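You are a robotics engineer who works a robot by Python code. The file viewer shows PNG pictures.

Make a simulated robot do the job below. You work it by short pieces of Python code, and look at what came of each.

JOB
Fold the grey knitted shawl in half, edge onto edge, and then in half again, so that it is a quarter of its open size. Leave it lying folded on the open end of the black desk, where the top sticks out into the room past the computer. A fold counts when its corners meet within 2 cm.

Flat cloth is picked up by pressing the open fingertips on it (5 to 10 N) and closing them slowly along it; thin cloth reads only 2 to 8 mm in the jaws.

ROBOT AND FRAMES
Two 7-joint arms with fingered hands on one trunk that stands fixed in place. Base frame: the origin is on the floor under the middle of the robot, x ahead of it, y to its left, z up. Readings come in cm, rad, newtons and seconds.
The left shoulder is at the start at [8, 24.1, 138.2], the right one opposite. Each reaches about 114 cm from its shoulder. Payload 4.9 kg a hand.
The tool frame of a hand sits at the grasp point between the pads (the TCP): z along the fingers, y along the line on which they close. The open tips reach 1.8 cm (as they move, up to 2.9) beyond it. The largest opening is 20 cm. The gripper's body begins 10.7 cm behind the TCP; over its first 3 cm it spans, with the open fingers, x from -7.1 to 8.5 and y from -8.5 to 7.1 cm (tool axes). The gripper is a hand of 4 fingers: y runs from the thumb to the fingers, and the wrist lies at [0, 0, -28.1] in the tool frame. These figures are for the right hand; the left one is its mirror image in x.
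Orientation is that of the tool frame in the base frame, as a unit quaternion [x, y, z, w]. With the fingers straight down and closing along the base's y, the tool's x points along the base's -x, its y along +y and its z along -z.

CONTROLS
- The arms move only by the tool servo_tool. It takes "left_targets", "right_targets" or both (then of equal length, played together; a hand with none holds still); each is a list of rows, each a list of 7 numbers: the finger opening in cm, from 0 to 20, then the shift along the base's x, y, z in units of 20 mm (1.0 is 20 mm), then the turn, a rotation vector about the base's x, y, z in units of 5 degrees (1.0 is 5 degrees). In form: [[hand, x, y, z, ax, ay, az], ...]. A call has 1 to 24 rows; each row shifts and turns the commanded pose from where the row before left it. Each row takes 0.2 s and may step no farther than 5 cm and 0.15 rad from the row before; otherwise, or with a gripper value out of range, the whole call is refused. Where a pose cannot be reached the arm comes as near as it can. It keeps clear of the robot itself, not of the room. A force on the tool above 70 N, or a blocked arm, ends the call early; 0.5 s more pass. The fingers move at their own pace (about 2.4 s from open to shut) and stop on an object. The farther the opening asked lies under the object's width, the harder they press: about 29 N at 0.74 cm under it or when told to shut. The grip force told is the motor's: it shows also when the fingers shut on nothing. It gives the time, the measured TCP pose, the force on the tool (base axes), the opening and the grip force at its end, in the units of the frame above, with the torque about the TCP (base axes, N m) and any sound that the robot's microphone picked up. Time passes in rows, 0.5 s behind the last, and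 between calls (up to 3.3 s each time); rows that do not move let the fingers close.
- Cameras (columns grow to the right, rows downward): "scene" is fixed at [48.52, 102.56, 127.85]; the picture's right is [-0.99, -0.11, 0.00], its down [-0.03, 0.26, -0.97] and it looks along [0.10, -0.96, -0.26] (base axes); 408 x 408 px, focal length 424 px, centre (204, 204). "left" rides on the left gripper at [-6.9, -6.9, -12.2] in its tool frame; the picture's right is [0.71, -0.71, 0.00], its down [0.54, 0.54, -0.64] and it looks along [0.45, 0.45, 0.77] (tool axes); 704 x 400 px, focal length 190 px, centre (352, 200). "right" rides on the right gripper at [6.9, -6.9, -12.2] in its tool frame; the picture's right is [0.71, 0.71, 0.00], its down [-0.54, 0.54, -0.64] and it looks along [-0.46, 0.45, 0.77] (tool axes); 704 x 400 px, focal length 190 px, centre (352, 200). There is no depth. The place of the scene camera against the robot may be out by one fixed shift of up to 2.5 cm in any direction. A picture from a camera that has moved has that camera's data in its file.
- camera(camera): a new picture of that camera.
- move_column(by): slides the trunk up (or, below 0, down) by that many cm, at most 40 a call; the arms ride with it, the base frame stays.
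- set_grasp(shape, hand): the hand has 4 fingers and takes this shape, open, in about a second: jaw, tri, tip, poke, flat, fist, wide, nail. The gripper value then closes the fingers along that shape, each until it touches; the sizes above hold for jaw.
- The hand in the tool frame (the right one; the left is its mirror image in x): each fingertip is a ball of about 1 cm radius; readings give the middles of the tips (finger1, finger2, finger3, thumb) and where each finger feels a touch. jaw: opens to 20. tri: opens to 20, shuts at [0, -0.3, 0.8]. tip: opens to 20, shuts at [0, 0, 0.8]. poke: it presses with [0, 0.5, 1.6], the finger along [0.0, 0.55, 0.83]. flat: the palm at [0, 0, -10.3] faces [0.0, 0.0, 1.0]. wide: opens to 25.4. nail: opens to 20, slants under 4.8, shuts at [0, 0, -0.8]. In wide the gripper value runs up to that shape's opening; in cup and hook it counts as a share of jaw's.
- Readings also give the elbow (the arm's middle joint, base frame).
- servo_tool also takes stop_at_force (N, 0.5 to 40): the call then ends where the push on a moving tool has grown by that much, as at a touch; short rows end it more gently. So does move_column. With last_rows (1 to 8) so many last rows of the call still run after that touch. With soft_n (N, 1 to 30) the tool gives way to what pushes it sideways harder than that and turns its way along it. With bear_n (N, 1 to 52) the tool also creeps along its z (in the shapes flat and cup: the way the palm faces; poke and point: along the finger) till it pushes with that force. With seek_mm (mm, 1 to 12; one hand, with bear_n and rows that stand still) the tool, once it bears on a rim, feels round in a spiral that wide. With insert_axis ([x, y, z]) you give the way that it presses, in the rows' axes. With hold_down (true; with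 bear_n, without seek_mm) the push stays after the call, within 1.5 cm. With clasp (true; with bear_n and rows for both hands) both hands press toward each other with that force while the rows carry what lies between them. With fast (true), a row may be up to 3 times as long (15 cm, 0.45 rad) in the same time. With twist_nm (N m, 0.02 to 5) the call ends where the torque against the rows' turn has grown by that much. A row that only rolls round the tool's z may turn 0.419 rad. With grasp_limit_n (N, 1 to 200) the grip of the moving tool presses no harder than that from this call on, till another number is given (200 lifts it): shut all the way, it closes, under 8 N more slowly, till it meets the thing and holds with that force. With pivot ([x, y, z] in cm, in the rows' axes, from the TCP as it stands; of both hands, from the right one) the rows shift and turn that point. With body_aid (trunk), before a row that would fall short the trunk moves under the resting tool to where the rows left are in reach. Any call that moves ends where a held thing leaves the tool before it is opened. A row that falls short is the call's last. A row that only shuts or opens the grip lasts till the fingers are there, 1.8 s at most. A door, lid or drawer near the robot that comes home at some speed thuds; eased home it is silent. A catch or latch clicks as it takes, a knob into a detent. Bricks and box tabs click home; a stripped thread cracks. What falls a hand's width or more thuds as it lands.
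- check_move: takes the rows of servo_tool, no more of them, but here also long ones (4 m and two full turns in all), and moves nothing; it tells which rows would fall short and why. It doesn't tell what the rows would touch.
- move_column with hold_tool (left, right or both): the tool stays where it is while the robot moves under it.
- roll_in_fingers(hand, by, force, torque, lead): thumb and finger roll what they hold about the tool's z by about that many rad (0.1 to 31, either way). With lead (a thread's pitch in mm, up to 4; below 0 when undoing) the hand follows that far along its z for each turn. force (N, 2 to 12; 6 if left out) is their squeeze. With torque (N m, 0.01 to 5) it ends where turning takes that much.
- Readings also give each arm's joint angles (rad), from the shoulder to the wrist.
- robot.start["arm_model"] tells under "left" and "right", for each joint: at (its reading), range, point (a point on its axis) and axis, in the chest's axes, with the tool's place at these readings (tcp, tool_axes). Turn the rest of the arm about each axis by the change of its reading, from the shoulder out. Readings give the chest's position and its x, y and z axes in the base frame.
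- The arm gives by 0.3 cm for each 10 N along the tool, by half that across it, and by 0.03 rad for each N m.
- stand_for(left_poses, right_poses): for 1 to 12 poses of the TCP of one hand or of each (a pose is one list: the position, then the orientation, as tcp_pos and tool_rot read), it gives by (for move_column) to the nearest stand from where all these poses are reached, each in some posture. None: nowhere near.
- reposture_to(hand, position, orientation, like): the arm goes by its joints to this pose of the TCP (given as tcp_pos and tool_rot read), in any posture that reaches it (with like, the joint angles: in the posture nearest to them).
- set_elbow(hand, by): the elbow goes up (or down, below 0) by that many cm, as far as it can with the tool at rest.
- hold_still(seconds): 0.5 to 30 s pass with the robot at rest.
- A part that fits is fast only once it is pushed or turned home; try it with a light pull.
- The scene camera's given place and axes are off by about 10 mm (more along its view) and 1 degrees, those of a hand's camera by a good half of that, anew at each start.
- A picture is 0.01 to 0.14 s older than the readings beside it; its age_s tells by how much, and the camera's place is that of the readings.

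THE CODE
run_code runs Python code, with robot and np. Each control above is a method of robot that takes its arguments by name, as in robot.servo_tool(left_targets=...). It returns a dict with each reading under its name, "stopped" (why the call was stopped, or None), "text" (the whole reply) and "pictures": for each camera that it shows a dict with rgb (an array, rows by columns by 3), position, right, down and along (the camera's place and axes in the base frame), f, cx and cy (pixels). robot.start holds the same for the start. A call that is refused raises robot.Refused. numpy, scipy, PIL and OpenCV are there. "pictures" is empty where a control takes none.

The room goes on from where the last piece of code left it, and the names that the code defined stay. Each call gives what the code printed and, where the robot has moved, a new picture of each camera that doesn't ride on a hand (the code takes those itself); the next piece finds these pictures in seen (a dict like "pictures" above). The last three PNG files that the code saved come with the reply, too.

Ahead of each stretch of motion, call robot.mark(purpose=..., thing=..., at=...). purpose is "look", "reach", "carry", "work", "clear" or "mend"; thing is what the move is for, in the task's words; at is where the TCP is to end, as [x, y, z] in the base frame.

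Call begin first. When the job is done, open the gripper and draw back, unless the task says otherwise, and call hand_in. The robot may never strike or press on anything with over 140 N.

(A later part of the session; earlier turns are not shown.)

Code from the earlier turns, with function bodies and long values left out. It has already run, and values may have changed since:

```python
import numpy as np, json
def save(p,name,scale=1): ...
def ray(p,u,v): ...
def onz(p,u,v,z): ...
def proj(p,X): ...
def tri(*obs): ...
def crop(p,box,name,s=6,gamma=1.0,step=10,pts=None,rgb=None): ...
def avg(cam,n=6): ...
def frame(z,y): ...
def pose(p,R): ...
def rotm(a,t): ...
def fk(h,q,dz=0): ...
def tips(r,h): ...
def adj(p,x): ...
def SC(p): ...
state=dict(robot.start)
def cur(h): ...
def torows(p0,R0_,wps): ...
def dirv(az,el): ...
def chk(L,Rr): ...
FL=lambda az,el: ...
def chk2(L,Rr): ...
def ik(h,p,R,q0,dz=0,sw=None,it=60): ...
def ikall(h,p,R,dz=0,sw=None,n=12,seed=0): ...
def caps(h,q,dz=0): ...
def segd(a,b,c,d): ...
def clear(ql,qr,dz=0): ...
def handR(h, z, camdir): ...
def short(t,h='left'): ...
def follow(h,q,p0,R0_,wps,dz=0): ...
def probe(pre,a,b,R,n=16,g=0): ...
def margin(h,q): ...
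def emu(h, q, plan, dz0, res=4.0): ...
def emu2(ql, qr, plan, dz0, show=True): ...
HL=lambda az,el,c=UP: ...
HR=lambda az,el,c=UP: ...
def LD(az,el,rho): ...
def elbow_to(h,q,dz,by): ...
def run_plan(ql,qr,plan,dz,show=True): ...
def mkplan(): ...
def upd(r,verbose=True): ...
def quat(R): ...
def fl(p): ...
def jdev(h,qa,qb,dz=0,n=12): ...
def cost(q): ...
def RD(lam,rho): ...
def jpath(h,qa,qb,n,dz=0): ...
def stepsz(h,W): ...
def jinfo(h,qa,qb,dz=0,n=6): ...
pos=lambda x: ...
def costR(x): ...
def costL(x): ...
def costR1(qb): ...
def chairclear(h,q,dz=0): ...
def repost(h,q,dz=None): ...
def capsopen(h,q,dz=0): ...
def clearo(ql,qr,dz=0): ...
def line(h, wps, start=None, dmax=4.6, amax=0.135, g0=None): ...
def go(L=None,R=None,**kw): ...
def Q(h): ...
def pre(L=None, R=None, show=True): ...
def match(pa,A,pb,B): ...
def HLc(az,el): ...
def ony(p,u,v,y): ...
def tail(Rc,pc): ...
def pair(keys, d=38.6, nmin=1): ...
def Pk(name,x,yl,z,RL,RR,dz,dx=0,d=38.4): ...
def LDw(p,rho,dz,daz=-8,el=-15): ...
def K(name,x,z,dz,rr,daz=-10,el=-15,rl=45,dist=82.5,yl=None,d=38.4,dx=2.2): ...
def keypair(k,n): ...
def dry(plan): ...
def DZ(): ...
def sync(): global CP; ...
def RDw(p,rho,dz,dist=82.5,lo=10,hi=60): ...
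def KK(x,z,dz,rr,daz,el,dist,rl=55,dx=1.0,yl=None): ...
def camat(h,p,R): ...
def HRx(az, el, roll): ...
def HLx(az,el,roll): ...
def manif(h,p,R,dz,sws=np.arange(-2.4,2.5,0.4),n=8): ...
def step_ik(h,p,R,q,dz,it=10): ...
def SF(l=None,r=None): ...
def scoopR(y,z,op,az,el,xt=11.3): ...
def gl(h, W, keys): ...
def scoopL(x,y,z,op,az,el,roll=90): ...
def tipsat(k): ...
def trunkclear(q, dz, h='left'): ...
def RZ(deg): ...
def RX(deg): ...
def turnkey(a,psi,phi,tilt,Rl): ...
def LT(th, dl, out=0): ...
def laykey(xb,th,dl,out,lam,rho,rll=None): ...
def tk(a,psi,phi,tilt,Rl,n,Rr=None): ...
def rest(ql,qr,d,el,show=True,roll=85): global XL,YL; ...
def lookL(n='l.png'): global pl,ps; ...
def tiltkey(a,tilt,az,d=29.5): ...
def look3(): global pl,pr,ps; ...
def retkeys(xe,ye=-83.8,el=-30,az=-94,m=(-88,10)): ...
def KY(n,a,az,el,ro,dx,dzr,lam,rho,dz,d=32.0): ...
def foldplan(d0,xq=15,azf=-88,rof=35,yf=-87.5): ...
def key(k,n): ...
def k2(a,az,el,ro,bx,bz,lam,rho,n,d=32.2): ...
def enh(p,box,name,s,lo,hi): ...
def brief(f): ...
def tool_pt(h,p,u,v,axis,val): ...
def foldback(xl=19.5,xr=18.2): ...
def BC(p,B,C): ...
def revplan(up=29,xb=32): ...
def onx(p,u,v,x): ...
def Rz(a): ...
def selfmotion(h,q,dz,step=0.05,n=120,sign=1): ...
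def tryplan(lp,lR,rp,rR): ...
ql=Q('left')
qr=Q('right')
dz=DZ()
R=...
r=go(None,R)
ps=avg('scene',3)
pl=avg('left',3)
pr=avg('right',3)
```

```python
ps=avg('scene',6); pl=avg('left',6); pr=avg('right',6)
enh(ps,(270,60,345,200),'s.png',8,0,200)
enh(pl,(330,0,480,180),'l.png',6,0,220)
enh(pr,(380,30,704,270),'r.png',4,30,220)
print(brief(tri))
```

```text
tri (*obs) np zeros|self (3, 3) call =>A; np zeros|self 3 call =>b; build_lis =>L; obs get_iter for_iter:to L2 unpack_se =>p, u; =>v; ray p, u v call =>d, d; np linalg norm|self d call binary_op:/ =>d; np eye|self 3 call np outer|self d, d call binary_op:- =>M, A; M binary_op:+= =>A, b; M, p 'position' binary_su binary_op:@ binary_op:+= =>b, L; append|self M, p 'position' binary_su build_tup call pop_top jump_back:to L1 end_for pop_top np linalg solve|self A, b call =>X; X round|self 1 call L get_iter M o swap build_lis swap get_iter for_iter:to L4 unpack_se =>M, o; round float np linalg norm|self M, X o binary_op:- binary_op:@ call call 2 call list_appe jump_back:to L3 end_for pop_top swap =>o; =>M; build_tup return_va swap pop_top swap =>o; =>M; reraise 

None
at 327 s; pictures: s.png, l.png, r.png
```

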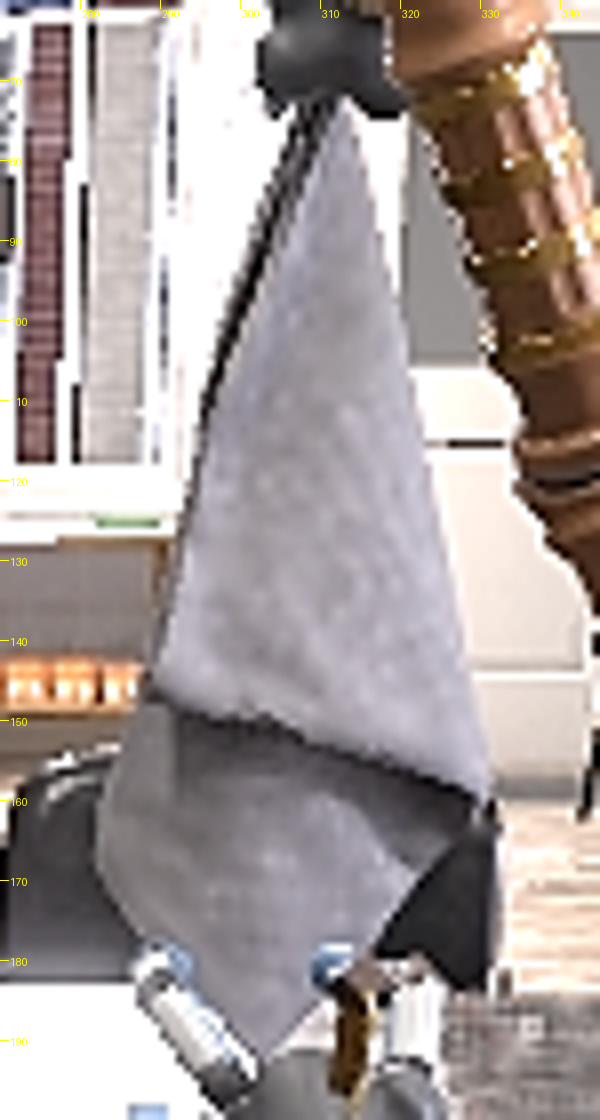

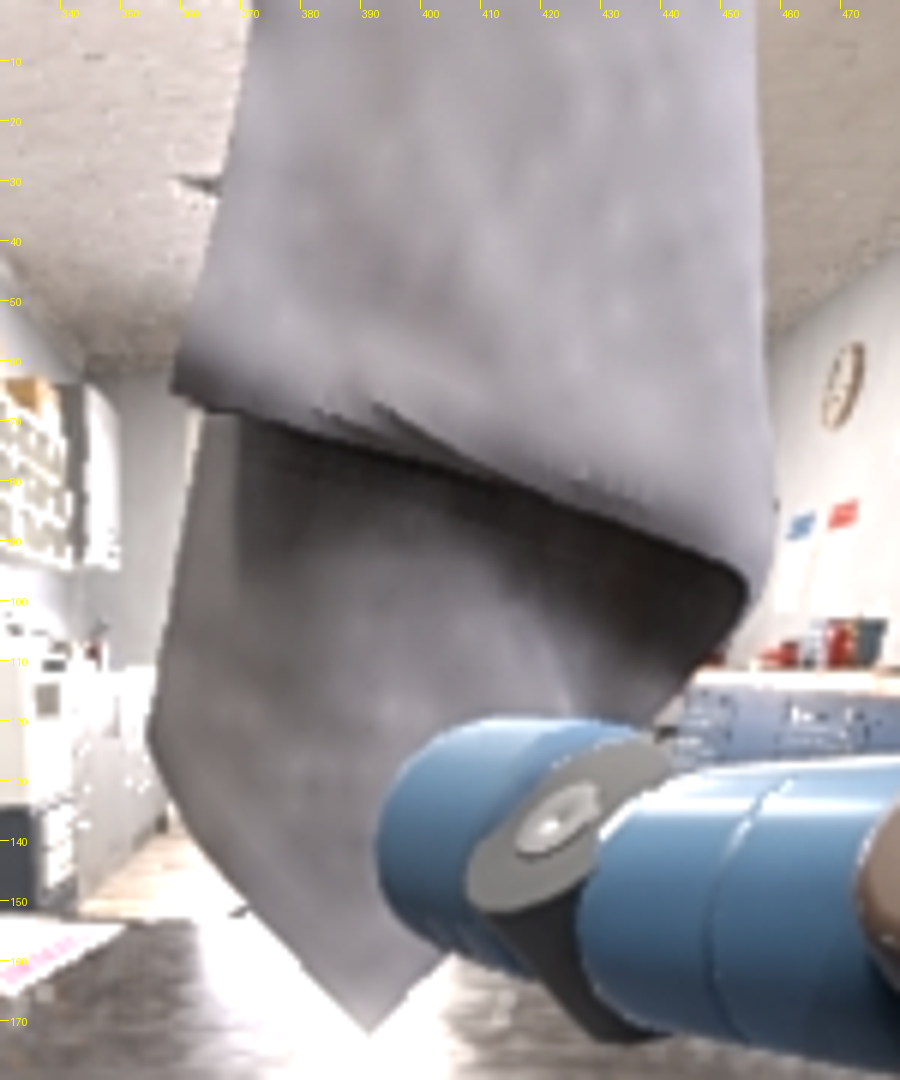

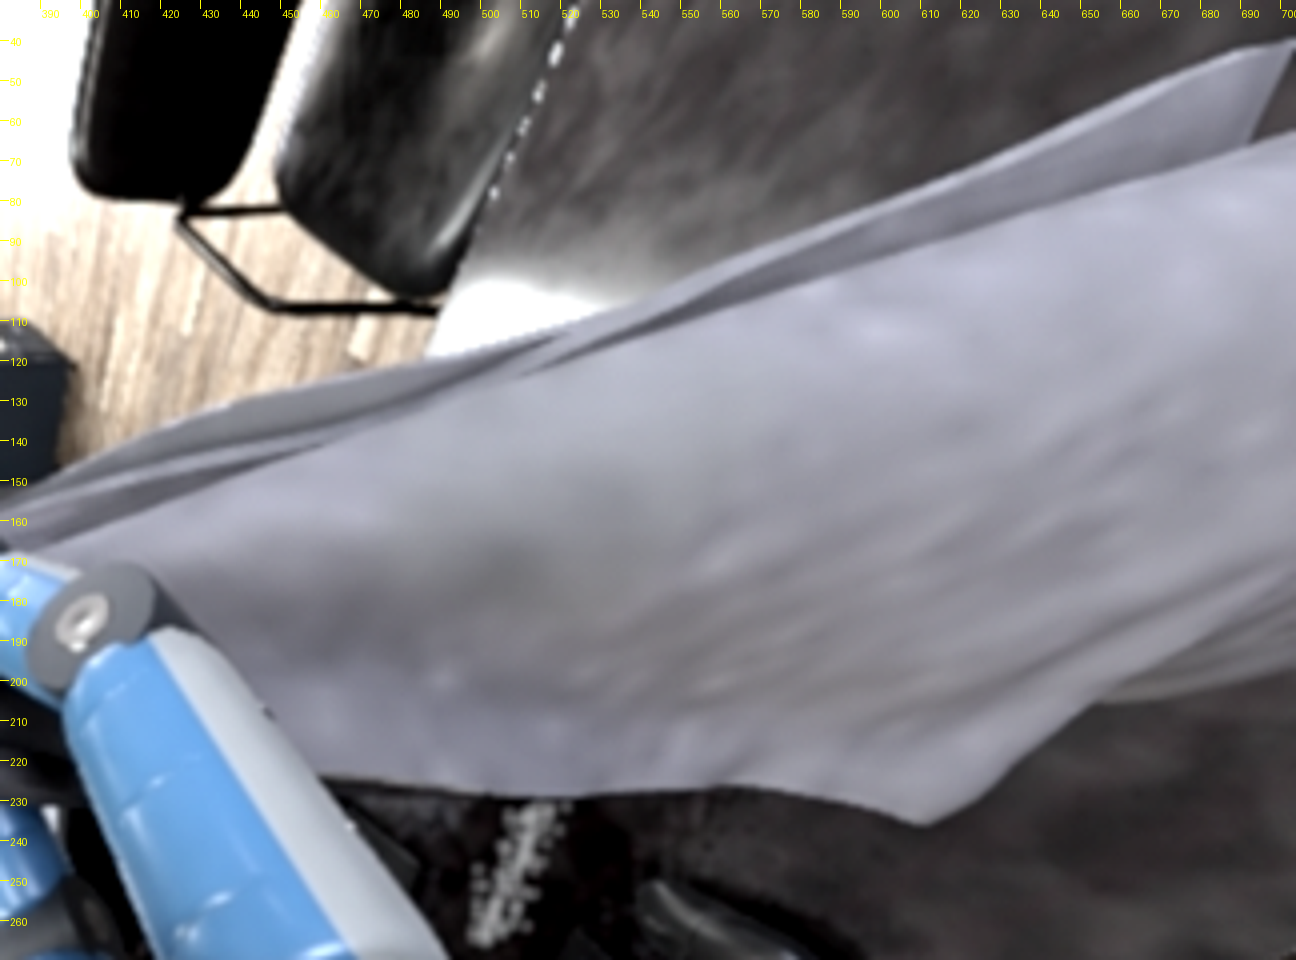

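```python
ps=avg('scene',6); pl=avg('left',6); pr=avg('right',6)
pS=SC(ps)
print('P',tri((pS,288.5,146.5),(pl,358,65),(pr,611,236)), tri((pl,358,65),(pr,611,236)))
print('ridge turn',tri((pS,331,160),(pl,456,97)))
print('Q',tri((pS,302,193),(pl,391.5,172)))
print('left side',tri((pS,282,165),(pl,354.5,123)))
print('TCP right in scene',proj(pS,cur('right')[0]), 'left tcp', proj(pS,cur('left')[0]))
enh(pl,(330,0,480,180),'l.png',5,0,220)
enh(pr,(380,30,704,270),'r.png',3,30,220)
```

```text
P (array([ 35.1, -87.8, 103.7]), [0.72, 0.04, 0.75]) (array([ 35.4, -87.9, 103.9]), [0.37, 0.37])
ridge turn (array([ 16.2, -86.7,  97.9]), [0.32, 0.32])
Q (array([ 26.8, -94.4,  80.8]), [0.13, 0.13])
left side (array([ 36.7, -95.5,  93.3]), [0.56, 0.56])
TCP right in scene [312.04  64.54] left tcp [301.68 191.37]
at 327 s; pictures: l.png, r.png
```

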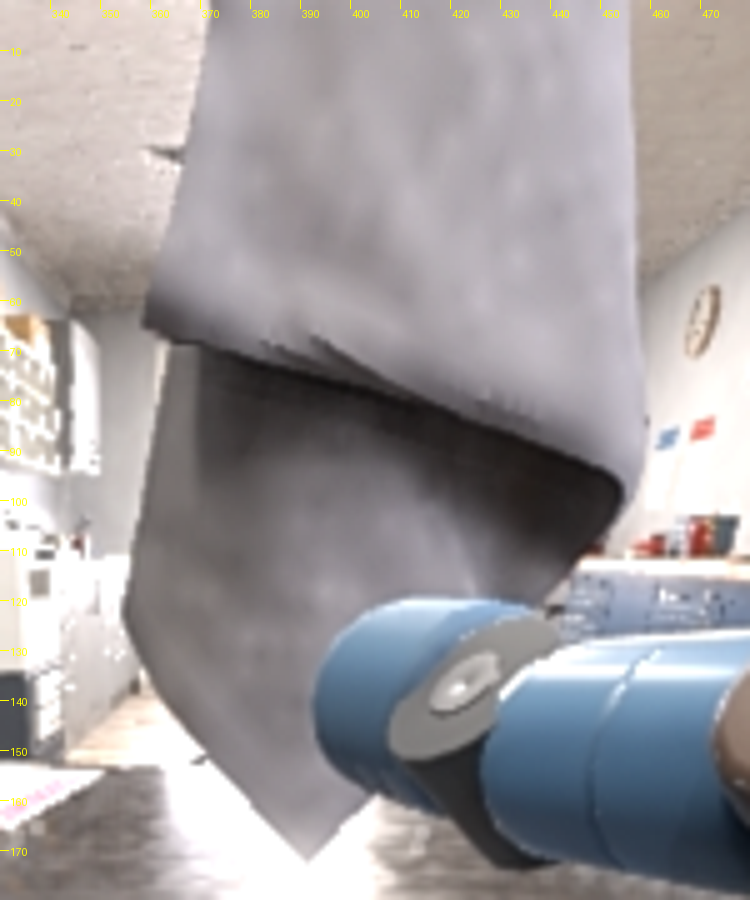

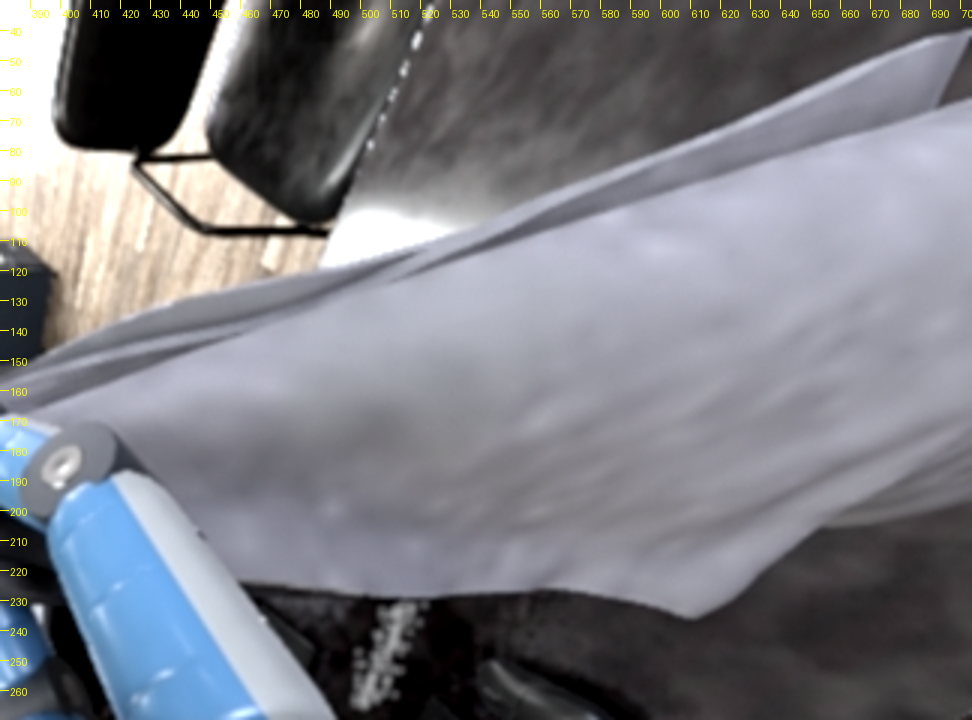

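```python
ql=Q('left'); qr=Q('right'); dz=DZ()
def dirv(az,el): return np.array([np.cos(np.radians(az))*np.cos(np.radians(el)),np.sin(np.radians(az))*np.cos(np.radians(el)),np.sin(np.radians(el))])
res=[]
for ax in (28,34,40):
 for ay in (-60,-68,-76):
  for phi in (50,65,80):
    ap=np.array([ax,ay,138.]); Rr=Rz(phi)@RD(80,0)
    o=emu('right',qr,[(ap,Rr,dz,10)],dz)[0]; qe=o[-1][0]; er=max(e for _,e,_ in o)
    pin=ap+Rz(phi)@np.array([6.0,2.2,-32.3]); az=-180+phi; el=50
    tcp=pin-0.9*dirv(az,el)
    ol=emu('left',ql,[(tcp-10*dirv(az,el),HLx(az,el,0),dz,6),(tcp,HLx(az,el,0),dz,3)],dz); qle=ol[-1][-1][0]
    pts=fk('left',qle,dz)[2]
    print(ap[:2],phi,'R e%.2f'%er,qe.round(1),margin('right',qe),fk('right',qe,dz)[2][3].round(0),'| L e%.2f'%ol[-1][-1][1],qle.round(1),margin('left',qle),pts[3].round(0),pts[5].round(0),clear(qle,qe,dz))
```

```text
[ 28. -60.] 50 R e1.69 [ 1.8  1.4 -0.1  2.5  1.3 -2.  -1.5] (0.03, 4) [ -3. -68. 113.] | L e0.00 [-0.6  1.2 -1.9  1.   1.   1.4  2.9] (0.08, 7) [ 41.  -2. 101.] [ 42. -40.  83.] (np.float64(21.1), 'fing', 'up')
[ 28. -60.] 65 R e0.01 [ 1.7  1.2  0.1  2.5  1.5 -1.9 -1.8] (0.06, 6) [  3. -68. 106.] | L e0.00 [-0.4  1.  -1.6  1.3  0.8  1.1  2.6] (0.36, 7) [40.  3. 93.] [ 36. -37.  84.] (np.float64(14.9), 'fing', 'up')
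[ 28. -60.] 80 R e0.02 [ 1.6  1.2  0.2  2.4  1.6 -1.9 -2. ] (0.06, 6) [  7. -68. 104.] | L e0.00 [-0.4  0.8 -1.4  1.4  0.9  0.9  2.3] (0.71, 7) [36.  6. 87.] [ 30. -35.  84.] (np.float64(9.8), 'fing', 'up')
[ 28. -68.] 50 R e0.03 [ 1.7  1.2 -0.1  2.5  1.1 -2.  -1.8] (0.03, 6) [  3. -68. 105.] | L e2.01 [-0.8  1.4 -2.2  0.7  1.5  1.6  3. ] (0.03, 7) [ 34. -11. 105.] [ 42. -46.  85.] (np.float64(17.6), 'up', 'sh')
[ 28. -68.] 65 R e0.00 [ 1.6  1.2  0.1  2.3  1.3 -2.  -2. ] (0.03, 6) [  7. -67. 103.] | L e0.00 [-0.7  1.1 -1.5  0.9  0.9  1.2  2.7] (0.26, 7) [35. -5. 96.] [ 36. -45.  84.] (np.float64(11.6), 'fing', 'up')
[ 28. -68.] 80 R e0.00 [ 1.5  1.2  0.2  2.2  1.5 -2.  -2.2] (0.03, 6) [  9. -67. 102.] | L e0.00 [-0.7  0.9 -1.3  1.1  0.9  1.   2.4] (0.63, 7) [33. -3. 91.] [ 30. -43.  84.] (np.float64(7.5), 'palm', 'up')
[ 28. -76.] 50 R e0.00 [ 1.6  1.1  0.   2.3  1.  -2.  -2.1] (0.04, 6) [  8. -67. 102.] | L e6.58 [-1.   1.4 -2.3  0.5  1.7  1.5  3. ] (0.03, 7) [ 30. -14. 105.] [ 40. -49.  87.] (np.float64(12.9), 'fing', 'up')
[ 28. -76.] 65 R e0.00 [ 1.6  1.1  0.1  2.2  1.2 -1.9 -2.2] (0.11, 6) [  7. -67. 102.] | L e1.18 [-1.1  1.2 -2.   0.2  1.5  1.4  3. ] (0.03, 7) [ 23. -15. 100.] [ 36. -51.  84.] (np.float64(10.6), 'up', 'sh')
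[ 28. -76.] 80 R e0.00 [ 1.6  1.1  0.2  2.   1.5 -1.9 -2.4] (0.12, 6) [  7. -67. 102.] | L e0.01 [-1.   1.1 -1.3  0.6  0.9  1.2  2.6] (0.45, 7) [ 26. -12.  97.] [ 30. -51.  84.] (np.float64(8.3), 'palm', 'up')
[ 34. -60.] 50 R e1.45 [ 1.7  1.4 -0.3  2.5  1.2 -1.9 -1.5] (0.03, 4) [  2. -69. 114.] | L e0.34 [-0.7  1.4 -2.4  0.9  1.6  1.7  3. ] (0.03, 7) [ 40.  -7. 108.] [ 48. -39.  84.] (np.float64(21.9), 'up', 'sh')
[ 34. -60.] 65 R e0.01 [ 1.6  1.2 -0.   2.5  1.3 -1.9 -1.8] (0.07, 4) [  8. -68. 107.] | L e0.00 [-0.4  1.1 -1.6  1.1  0.8  1.2  2.8] (0.25, 7) [41.  3. 95.] [ 42. -37.  84.] (np.float64(17.9), 'fing', 'up')
[ 34. -60.] 80 R e0.02 [ 1.5  1.2  0.1  2.4  1.5 -1.9 -2. ] (0.09, 6) [ 12. -67. 104.] | L e0.00 [-0.4  0.9 -1.5  1.3  0.9  1.   2.4] (0.6, 7) [39.  6. 89.] [ 36. -35.  84.] (np.float64(12.6), 'fing', 'up')
[ 34. -68.] 50 R e0.04 [ 1.6  1.2 -0.2  2.5  1.  -2.  -1.8] (0.04, 6) [  7. -68. 106.] | L e5.15 [-0.8  1.4 -2.5  0.7  1.8  1.6  3. ] (0.03, 7) [ 36. -10. 108.] [ 47. -44.  86.] (np.float64(18.0), 'up', 'sh')
[ 34. -68.] 65 R e0.01 [ 1.5  1.2  0.1  2.3  1.2 -2.  -2. ] (0.05, 6) [ 12. -67. 103.] | L e0.00 [-0.7  1.1 -1.5  0.7  0.9  1.3  2.9] (0.12, 7) [35. -6. 97.] [ 42. -45.  84.] (np.float64(13.5), 'fing', 'up')
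[ 34. -68.] 80 R e0.00 [ 1.4  1.1  0.2  2.2  1.4 -1.9 -2.2] (0.09, 6) [ 13. -67. 102.] | L e0.00 [-0.7  1.  -1.4  1.   0.9  1.   2.5] (0.52, 7) [35. -3. 93.] [ 36. -43.  84.] (np.float64(10.3), 'palm', 'up')
[ 34. -76.] 50 R e0.00 [ 1.5  1.1 -0.1  2.3  0.8 -1.9 -2.1] (0.09, 6) [ 11. -67. 102.] | L e8.86 [-0.9  1.4 -2.3  0.5  1.7  1.5  3. ] (0.03, 7) [ 33. -12. 106.] [ 45. -48.  88.] (np.float64(15.2), 'palm', 'up')
[ 34. -76.] 65 R e0.00 [ 1.5  1.1  0.   2.2  1.1 -1.8 -2.2] (0.17, 6) [ 10. -67. 101.] | L e2.84 [-1.   1.3 -2.1  0.3  1.6  1.4  3. ] (0.03, 7) [ 27. -14. 101.] [ 41. -50.  85.] (np.float64(12.9), 'up', 'sh')
[ 34. -76.] 80 R e0.00 [ 1.5  1.1  0.1  2.   1.4 -1.8 -2.4] (0.19, 6) [ 10. -67. 102.] | L e0.25 [-1.1  1.2 -1.3  0.2  0.9  1.3  2.8] (0.12, 4) [ 22. -16. 100.] [ 36. -51.  84.] (np.float64(10.1), 'up', 'sh')
[ 40. -60.] 50 R e0.38 [ 1.6  1.4 -0.4  2.5  1.  -2.  -1.5] (0.03, 4) [  7. -69. 114.] | L e5.04 [-0.6  1.4 -2.2  0.8  1.4  1.6  3. ] (0.03, 7) [ 43.  -3. 107.] [ 54. -37.  86.] (np.float64(23.8), 'fing', 'palm')
[ 40. -60.] 65 R e0.01 [ 1.5  1.2 -0.2  2.5  1.1 -1.9 -1.8] (0.08, 4) [ 12. -68. 107.] | L e0.00 [-0.5  1.1 -1.6  1.   0.9  1.2  2.9] (0.13, 7) [42.  2. 97.] [ 48. -37.  84.] (np.float64(20.8), 'fing', 'up')
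[ 40. -60.] 80 R e0.01 [ 1.4  1.2  0.   2.4  1.3 -1.9 -2. ] (0.13, 6) [ 15. -67. 103.] | L e0.00 [-0.4  1.  -1.5  1.2  0.9  1.   2.5] (0.49, 7) [40.  5. 92.] [ 42. -35.  84.] (np.float64(15.6), 'fing', 'up')
[ 40. -68.] 50 R e0.04 [ 1.5  1.2 -0.3  2.4  0.8 -1.9 -1.8] (0.07, 6) [ 11. -68. 106.] | L e8.42 [-0.8  1.4 -2.4  0.7  1.7  1.6  3. ] (0.03, 7) [ 38.  -8. 108.] [ 53. -41.  87.] (np.float64(20.3), 'up', 'sh')
[ 40. -68.] 65 R e0.00 [ 1.4  1.2 -0.   2.3  1.  -1.9 -2. ] (0.08, 6) [ 16. -66. 103.] | L e0.42 [-0.8  1.3 -2.2  0.5  1.6  1.5  3. ] (0.03, 7) [ 34. -10. 102.] [ 48. -44.  84.] (np.float64(15.3), 'fing', 'up')
[ 40. -68.] 80 R e0.00 [ 1.4  1.1  0.1  2.2  1.3 -1.9 -2.2] (0.15, 6) [ 15. -66. 102.] | L e0.00 [-0.7  1.  -1.4  0.8  0.9  1.1  2.6] (0.39, 7) [36. -4. 95.] [ 42. -43.  84.] (np.float64(13.4), 'palm', 'up')
[ 40. -76.] 50 R e0.00 [ 1.4  1.2 -0.2  2.3  0.7 -1.9 -2.1] (0.14, 6) [ 14. -67. 102.] | L e11.35 [-0.8  1.4 -2.3  0.5  1.6  1.4  3. ] (0.03, 7) [ 35. -10. 107.] [ 49. -45.  89.] (np.float64(17.7), 'palm', 'up')
[ 40. -76.] 65 R e0.00 [ 1.5  1.1 -0.1  2.2  1.  -1.8 -2.2] (0.23, 6) [ 13. -67. 101.] | L e4.90 [-0.9  1.3 -2.2  0.4  1.7  1.4  3. ] (0.03, 7) [ 30. -13. 103.] [ 45. -48.  86.] (np.float64(14.8), 'up', 'sh')
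[ 40. -76.] 80 R e0.00 [ 1.5  1.1  0.   2.   1.3 -1.7 -2.4] (0.26, 6) [ 13. -67. 102.] | L e2.61 [-1.   1.1 -1.3  0.4  0.9  1.2  2.8] (0.23, 7) [ 28. -13.  99.] [ 41. -49.  85.] (np.float64(13.4), 'palm', 'up')
at 327 s; pictures: none, as the robot has not moved
```

```python
from scipy.spatial.transform import Rotation as Rot
def ease(h,p1,R1,g,n,start=None,hold=0,mix=0.7):
    p0,R0=start if start is not None else cur(h)
    p1=np.array(p1,float); rv=Rot.from_matrix(R1@R0.T).as_rotvec(); out=[(p0,R0,g)]*hold
    for i in range(1,n+1):
        t=i/n; s=mix*(3*t*t-2*t**3)+(1-mix)*t
        out.append((p0+(p1-p0)*s,Rot.from_rotvec(rv*s).as_matrix()@R0,g))
    return out
R=ease('right',(34,-67,138),Rz(78)@RD(80,0),0,18,mix=1.0)
L=ease('left',(33,-47,94),HLx(-92,45,0),7.5,12)
pre(L,R)
```

```text
left 18 [-0.21  0.7  -1.57  1.4   0.76  0.92  2.27] e0.05 (0.73, 7) [35. 13. 83.]
right 18 [ 1.43  1.15  0.16  2.24  1.36 -1.94 -2.15] e0.04 (0.04, 6) [ 13. -67. 102.]
clear (np.float64(16.5), 'fing', 'up') | every row is in reach
at 327 s; pictures: scene
```

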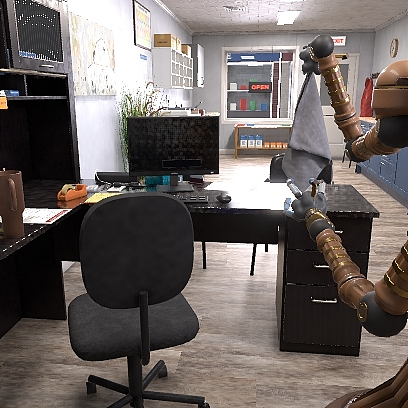

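```python
robot.mark(purpose='reach',thing='ridge corner of the hanging grey knitted shawl',at=[33,-47,94])
r=go(L,R)
ps=avg('scene',4); crop(ps,(230,30,400,230),'s.png',5)
pl=avg('left',4); save(pl,'l.png',1.8); pr=avg('right',4); save(pr,'r.png',1.5)
```

```text
t 331.1 stopped None dz -20.5
  left [32.97, -46.87, 94.03] q [-0.23  0.66 -1.52  1.39  0.7   0.9   2.3 ] el [33.84, 13.6, 82.28] w 7.59 gf 0.1 F [0.1, 0.7, -0.7]
  right [33.9, -66.92, 138.49] q [ 1.56  1.14  0.05  2.24  1.42 -1.84 -2.12] el [8.35, -66.71, 102.76] w 0.08 gf 15.0 F [-0.8, -0.5, -1.7]
   ["left joints allow a turn about the tool's z of: [5.934, -0.873]", "right joints allow a turn about the tool's z of: [5.061, -0.873]", 'stops so far: 1']
at 332 s; pictures: scene, s.png, l.png, r.png
```

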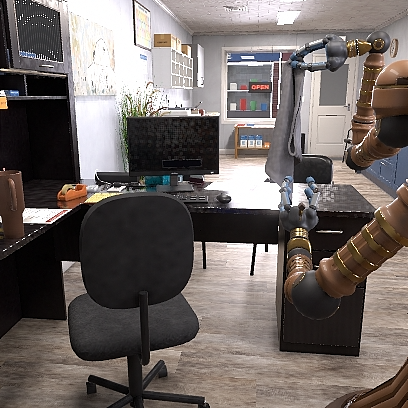

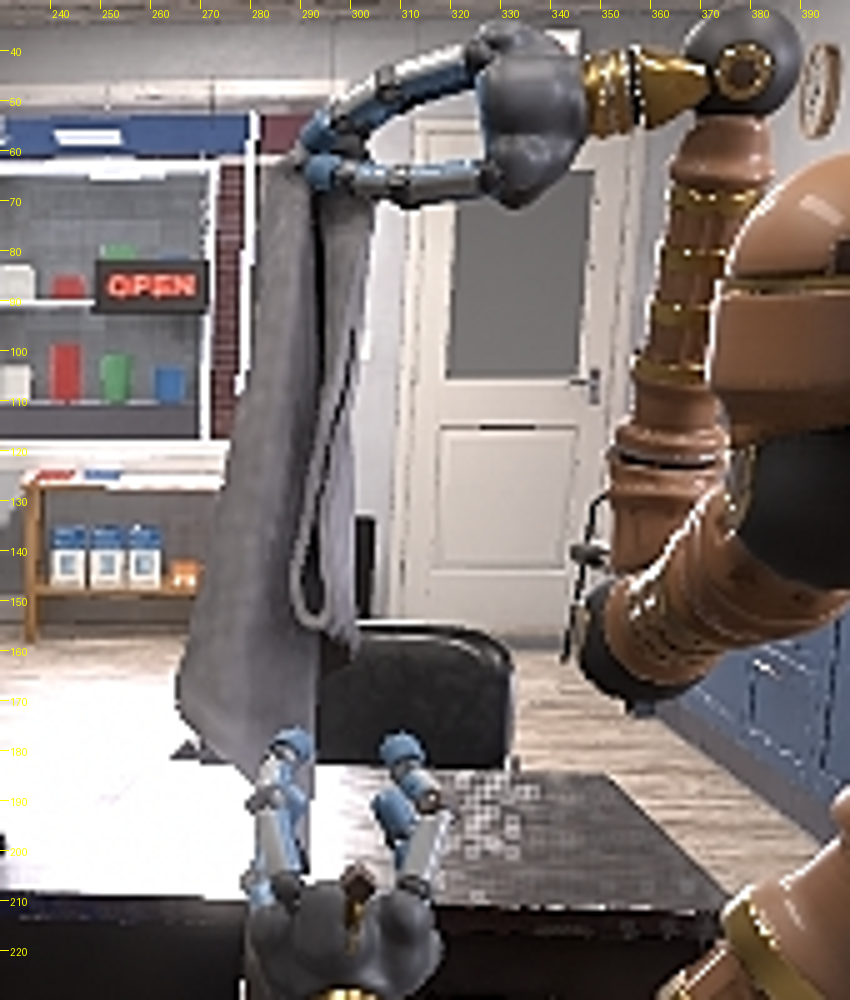

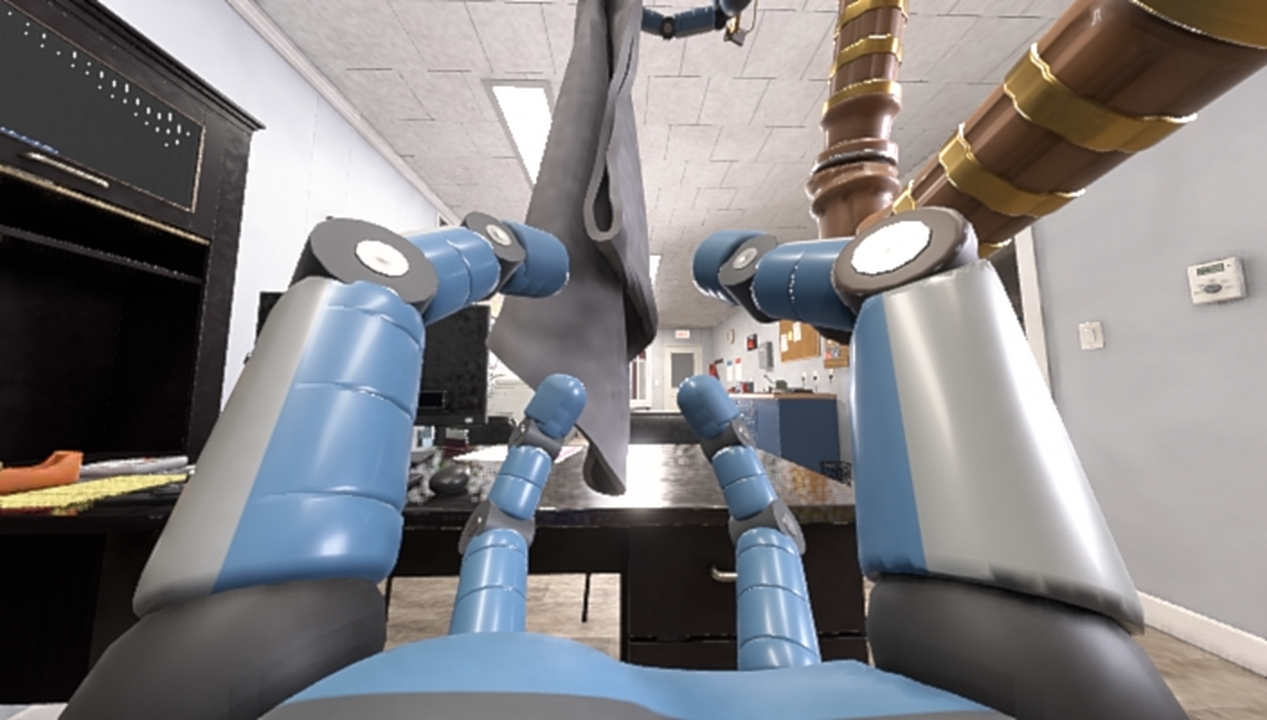

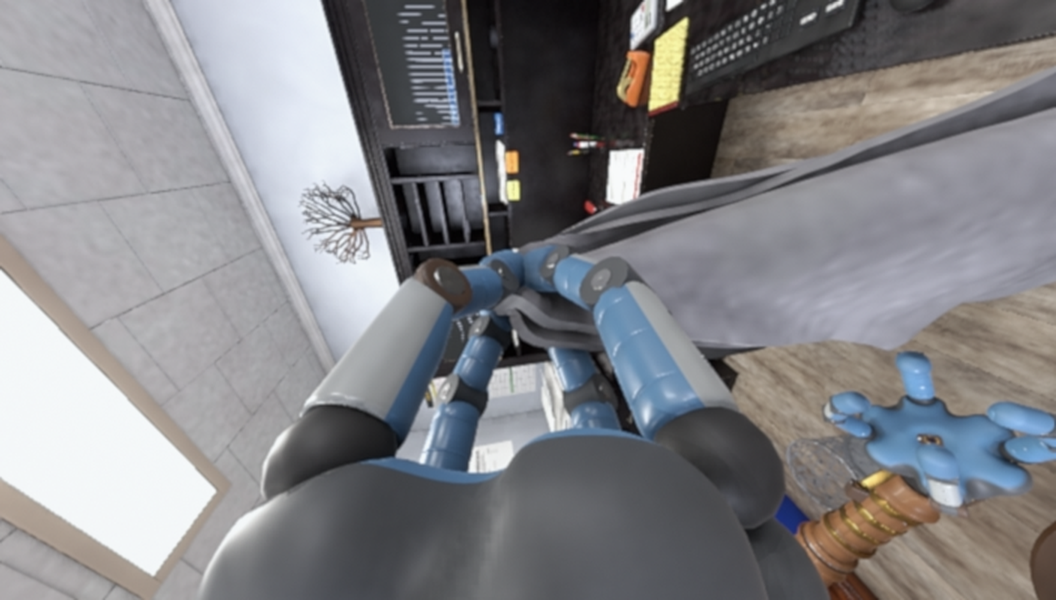

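```python
ps=avg('scene',6); pl=avg('left',6); pr=avg('right',6); pS=SC(ps)
enh(ps,(270,50,320,170),'s.png',9,0,200)
enh(pl,(300,0,390,200),'l.png',6,0,220)
enh(pr,(440,150,704,340),'r.png',4,30,220)
```

```text
at 333 s; pictures: s.png, l.png, r.png
```

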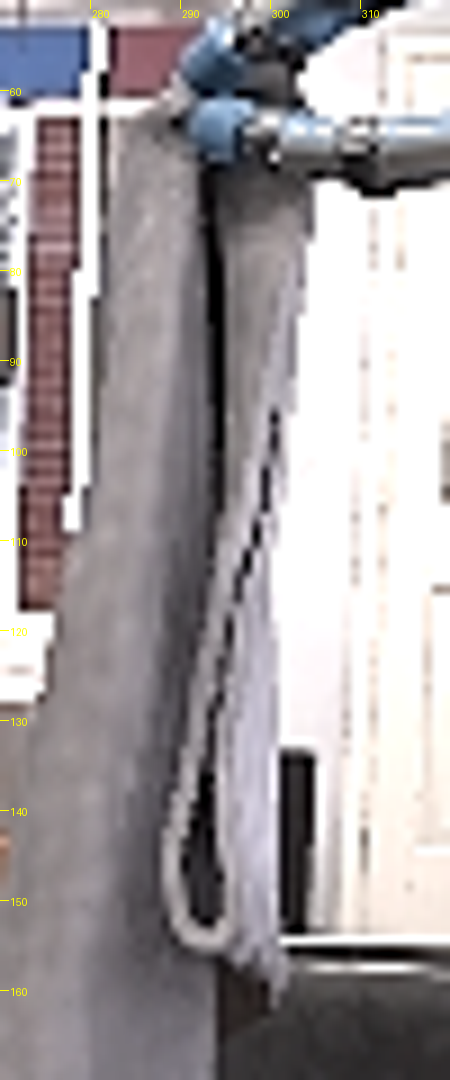

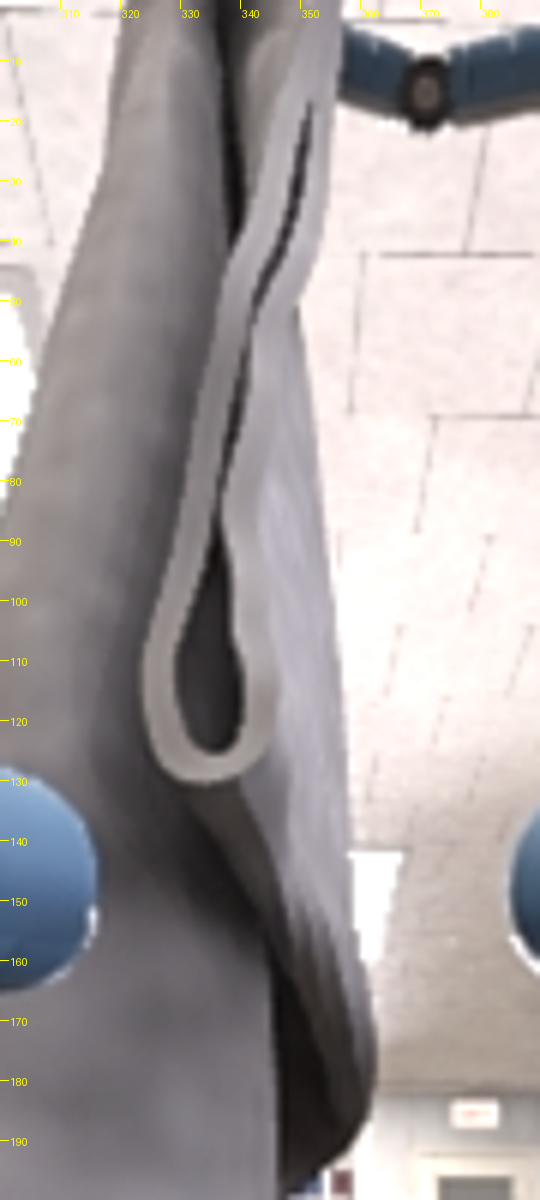

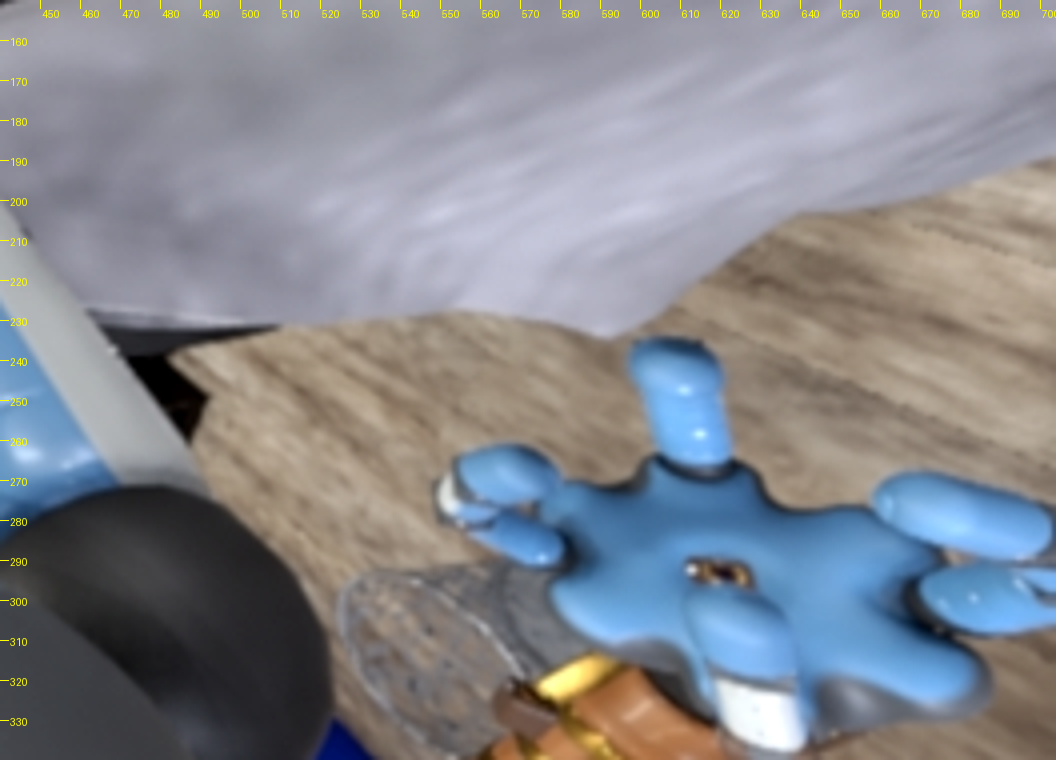

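```python
pl2=avg('left',6); pr2=avg('right',6); ps2=avg('scene',6); pS2=SC(ps2)
enh(pl2,(300,0,390,200),'l.png',6,0,220)
enh(pr2,(440,150,704,340),'r.png',4,30,220)
print('P',tri((pl,334.5,130.5),(pr,592,234.5)),tri((pl,334.5,130.5),(pS,292.5,156)),tri((pl,334.5,130.5),(pr,592,234.5),(pS,292.5,156)))
print('ridge turn',tri((pl,362.5,182),(pS,301.5,161)))
for nm,t in zip(('f1','f2','f3','th'),tips(state,'left')): print(nm,np.round(t,1),proj(pr,t),proj(pl,t),proj(pS,t))
```

```text
P (array([ 35.3, -55.2, 103.3]), [0.17, 0.17]) (array([ 35.1, -56.3, 103.7]), [0.05, 0.05]) (array([ 35.2, -55.5, 103.6]), [0.3, 0.19, 0.17])
ridge turn (array([ 30.1, -71.7,  99.5]), [0.0, 0.0])
f1 [ 36.3 -45.1  97. ] [582.95 270.74] [308.03 150.18] [290.54 179.68]
f2 [ 36.2 -49.8  92.2] [621.03 246.93] [317.92 215.3 ] [289.31 189.88]
f3 [ 29.6 -49.7  92.3] [688.01 279.63] [387.57 215.1 ] [308.11 190.18]
th [ 29.6 -45.   97. ] [638.68 307.  ] [400.18 150.46] [310.27 180.02]
at 333 s; pictures: l.png, r.png
```

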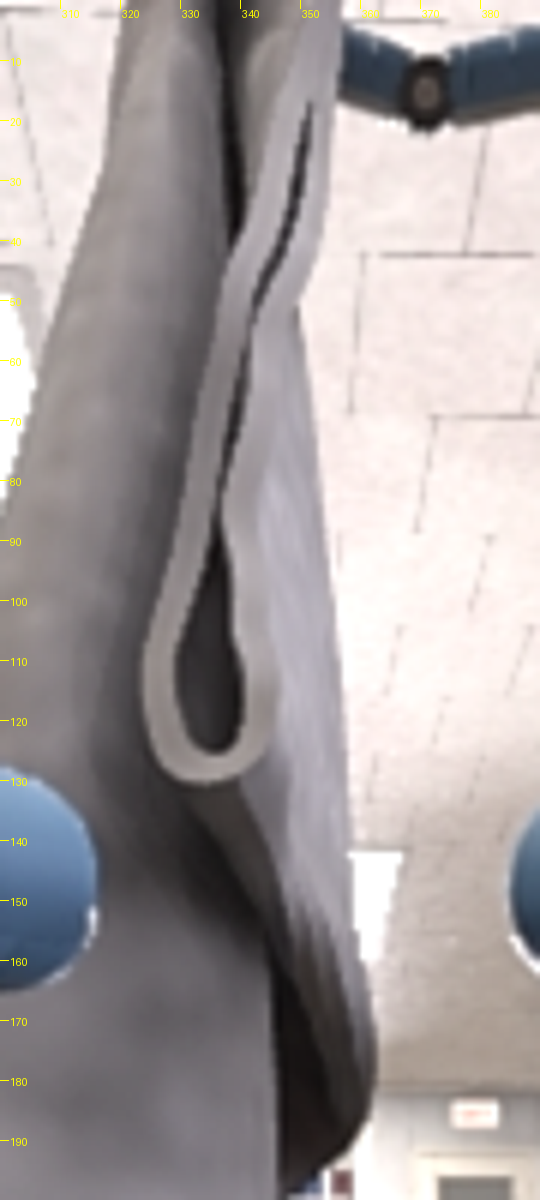

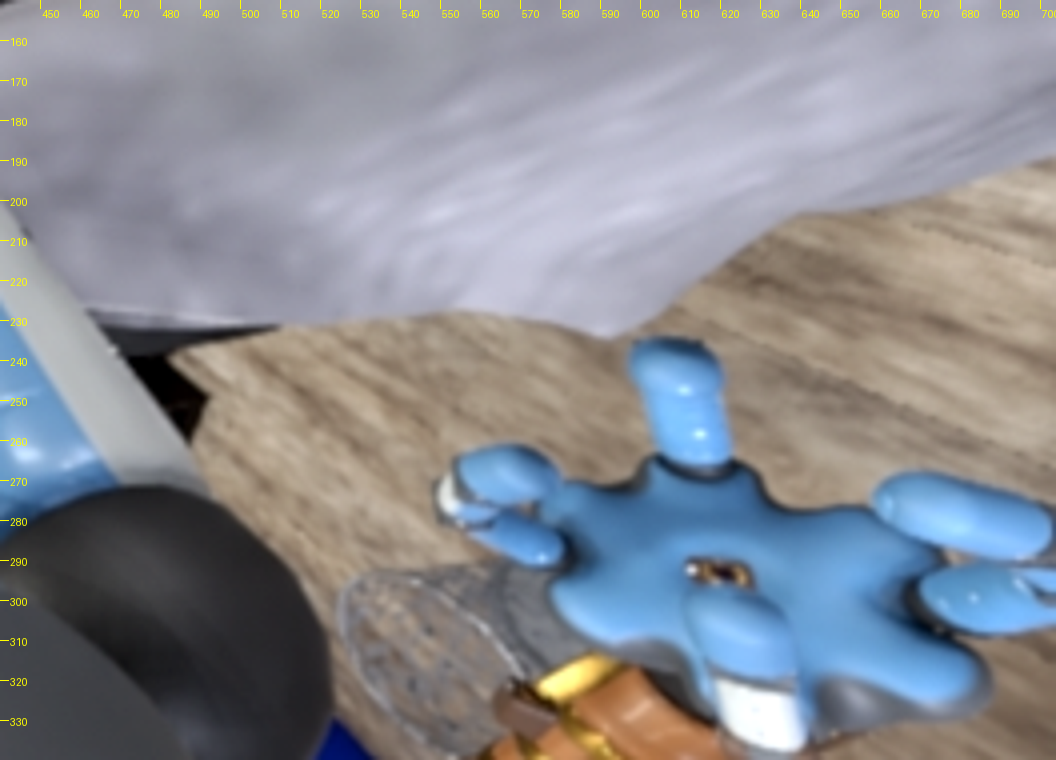

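```python
print(tri((pl,334.5,130.5),(pr,605,238.5),(pS,292.5,156)))
RL=HLx(-105,50,0); d=dirv(-105,50); T=np.array([34.05,-58.7,105.0])
L=line('left',[(T-6*d,HLx(-103,49,0),7.5,4),(T-1.2*d,RL,7,4)])
pre(L,None)
robot.mark(purpose='reach',thing='ridge corner of the hanging grey knitted shawl',at=T.tolist())
r=go(L,None)
pl=avg('left',5); pr=avg('right',5); ps=avg('scene',5); pS=SC(ps)
save(pl,'l.png',1.8); enh(pr,(500,150,704,340),'r.png',5,30,220); enh(ps,(260,110,330,200),'s.png',10,0,200)
```

```text
(array([ 34.8, -55.5, 103.5]), [0.35, 0.7, 0.48])
left 8 [-0.58  0.96 -1.39  1.02  0.78  1.06  2.62] e0.02 (0.38, 7) [37. -0. 92.]
right 8 [ 1.56  1.14  0.05  2.24  1.42 -1.84 -2.12] e0.00 (0.17, 6) [  8. -67. 102.]
clear (np.float64(16.0), 'fing', 'up') | every row is in reach
t 334.7 stopped None dz -20.5
  left [34.08, -58.09, 104.04] q [-0.6   0.96 -1.39  1.    0.79  1.09  2.62] el [36.43, -0.21, 92.91] w 7.03 gf 0.0 F [-0.2, 0.8, 0.3]
  right [33.92, -66.9, 138.49] q [ 1.56  1.14  0.05  2.24  1.42 -1.84 -2.12] el [8.43, -66.36, 102.88] w 0.08 gf 14.6 F [0.1, -0.2, -2.0]
   ["left joints allow a turn about the tool's z of: [6.283, -0.349]", 'stops so far: 1']
at 335 s; pictures: scene, l.png, r.png, s.png
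```

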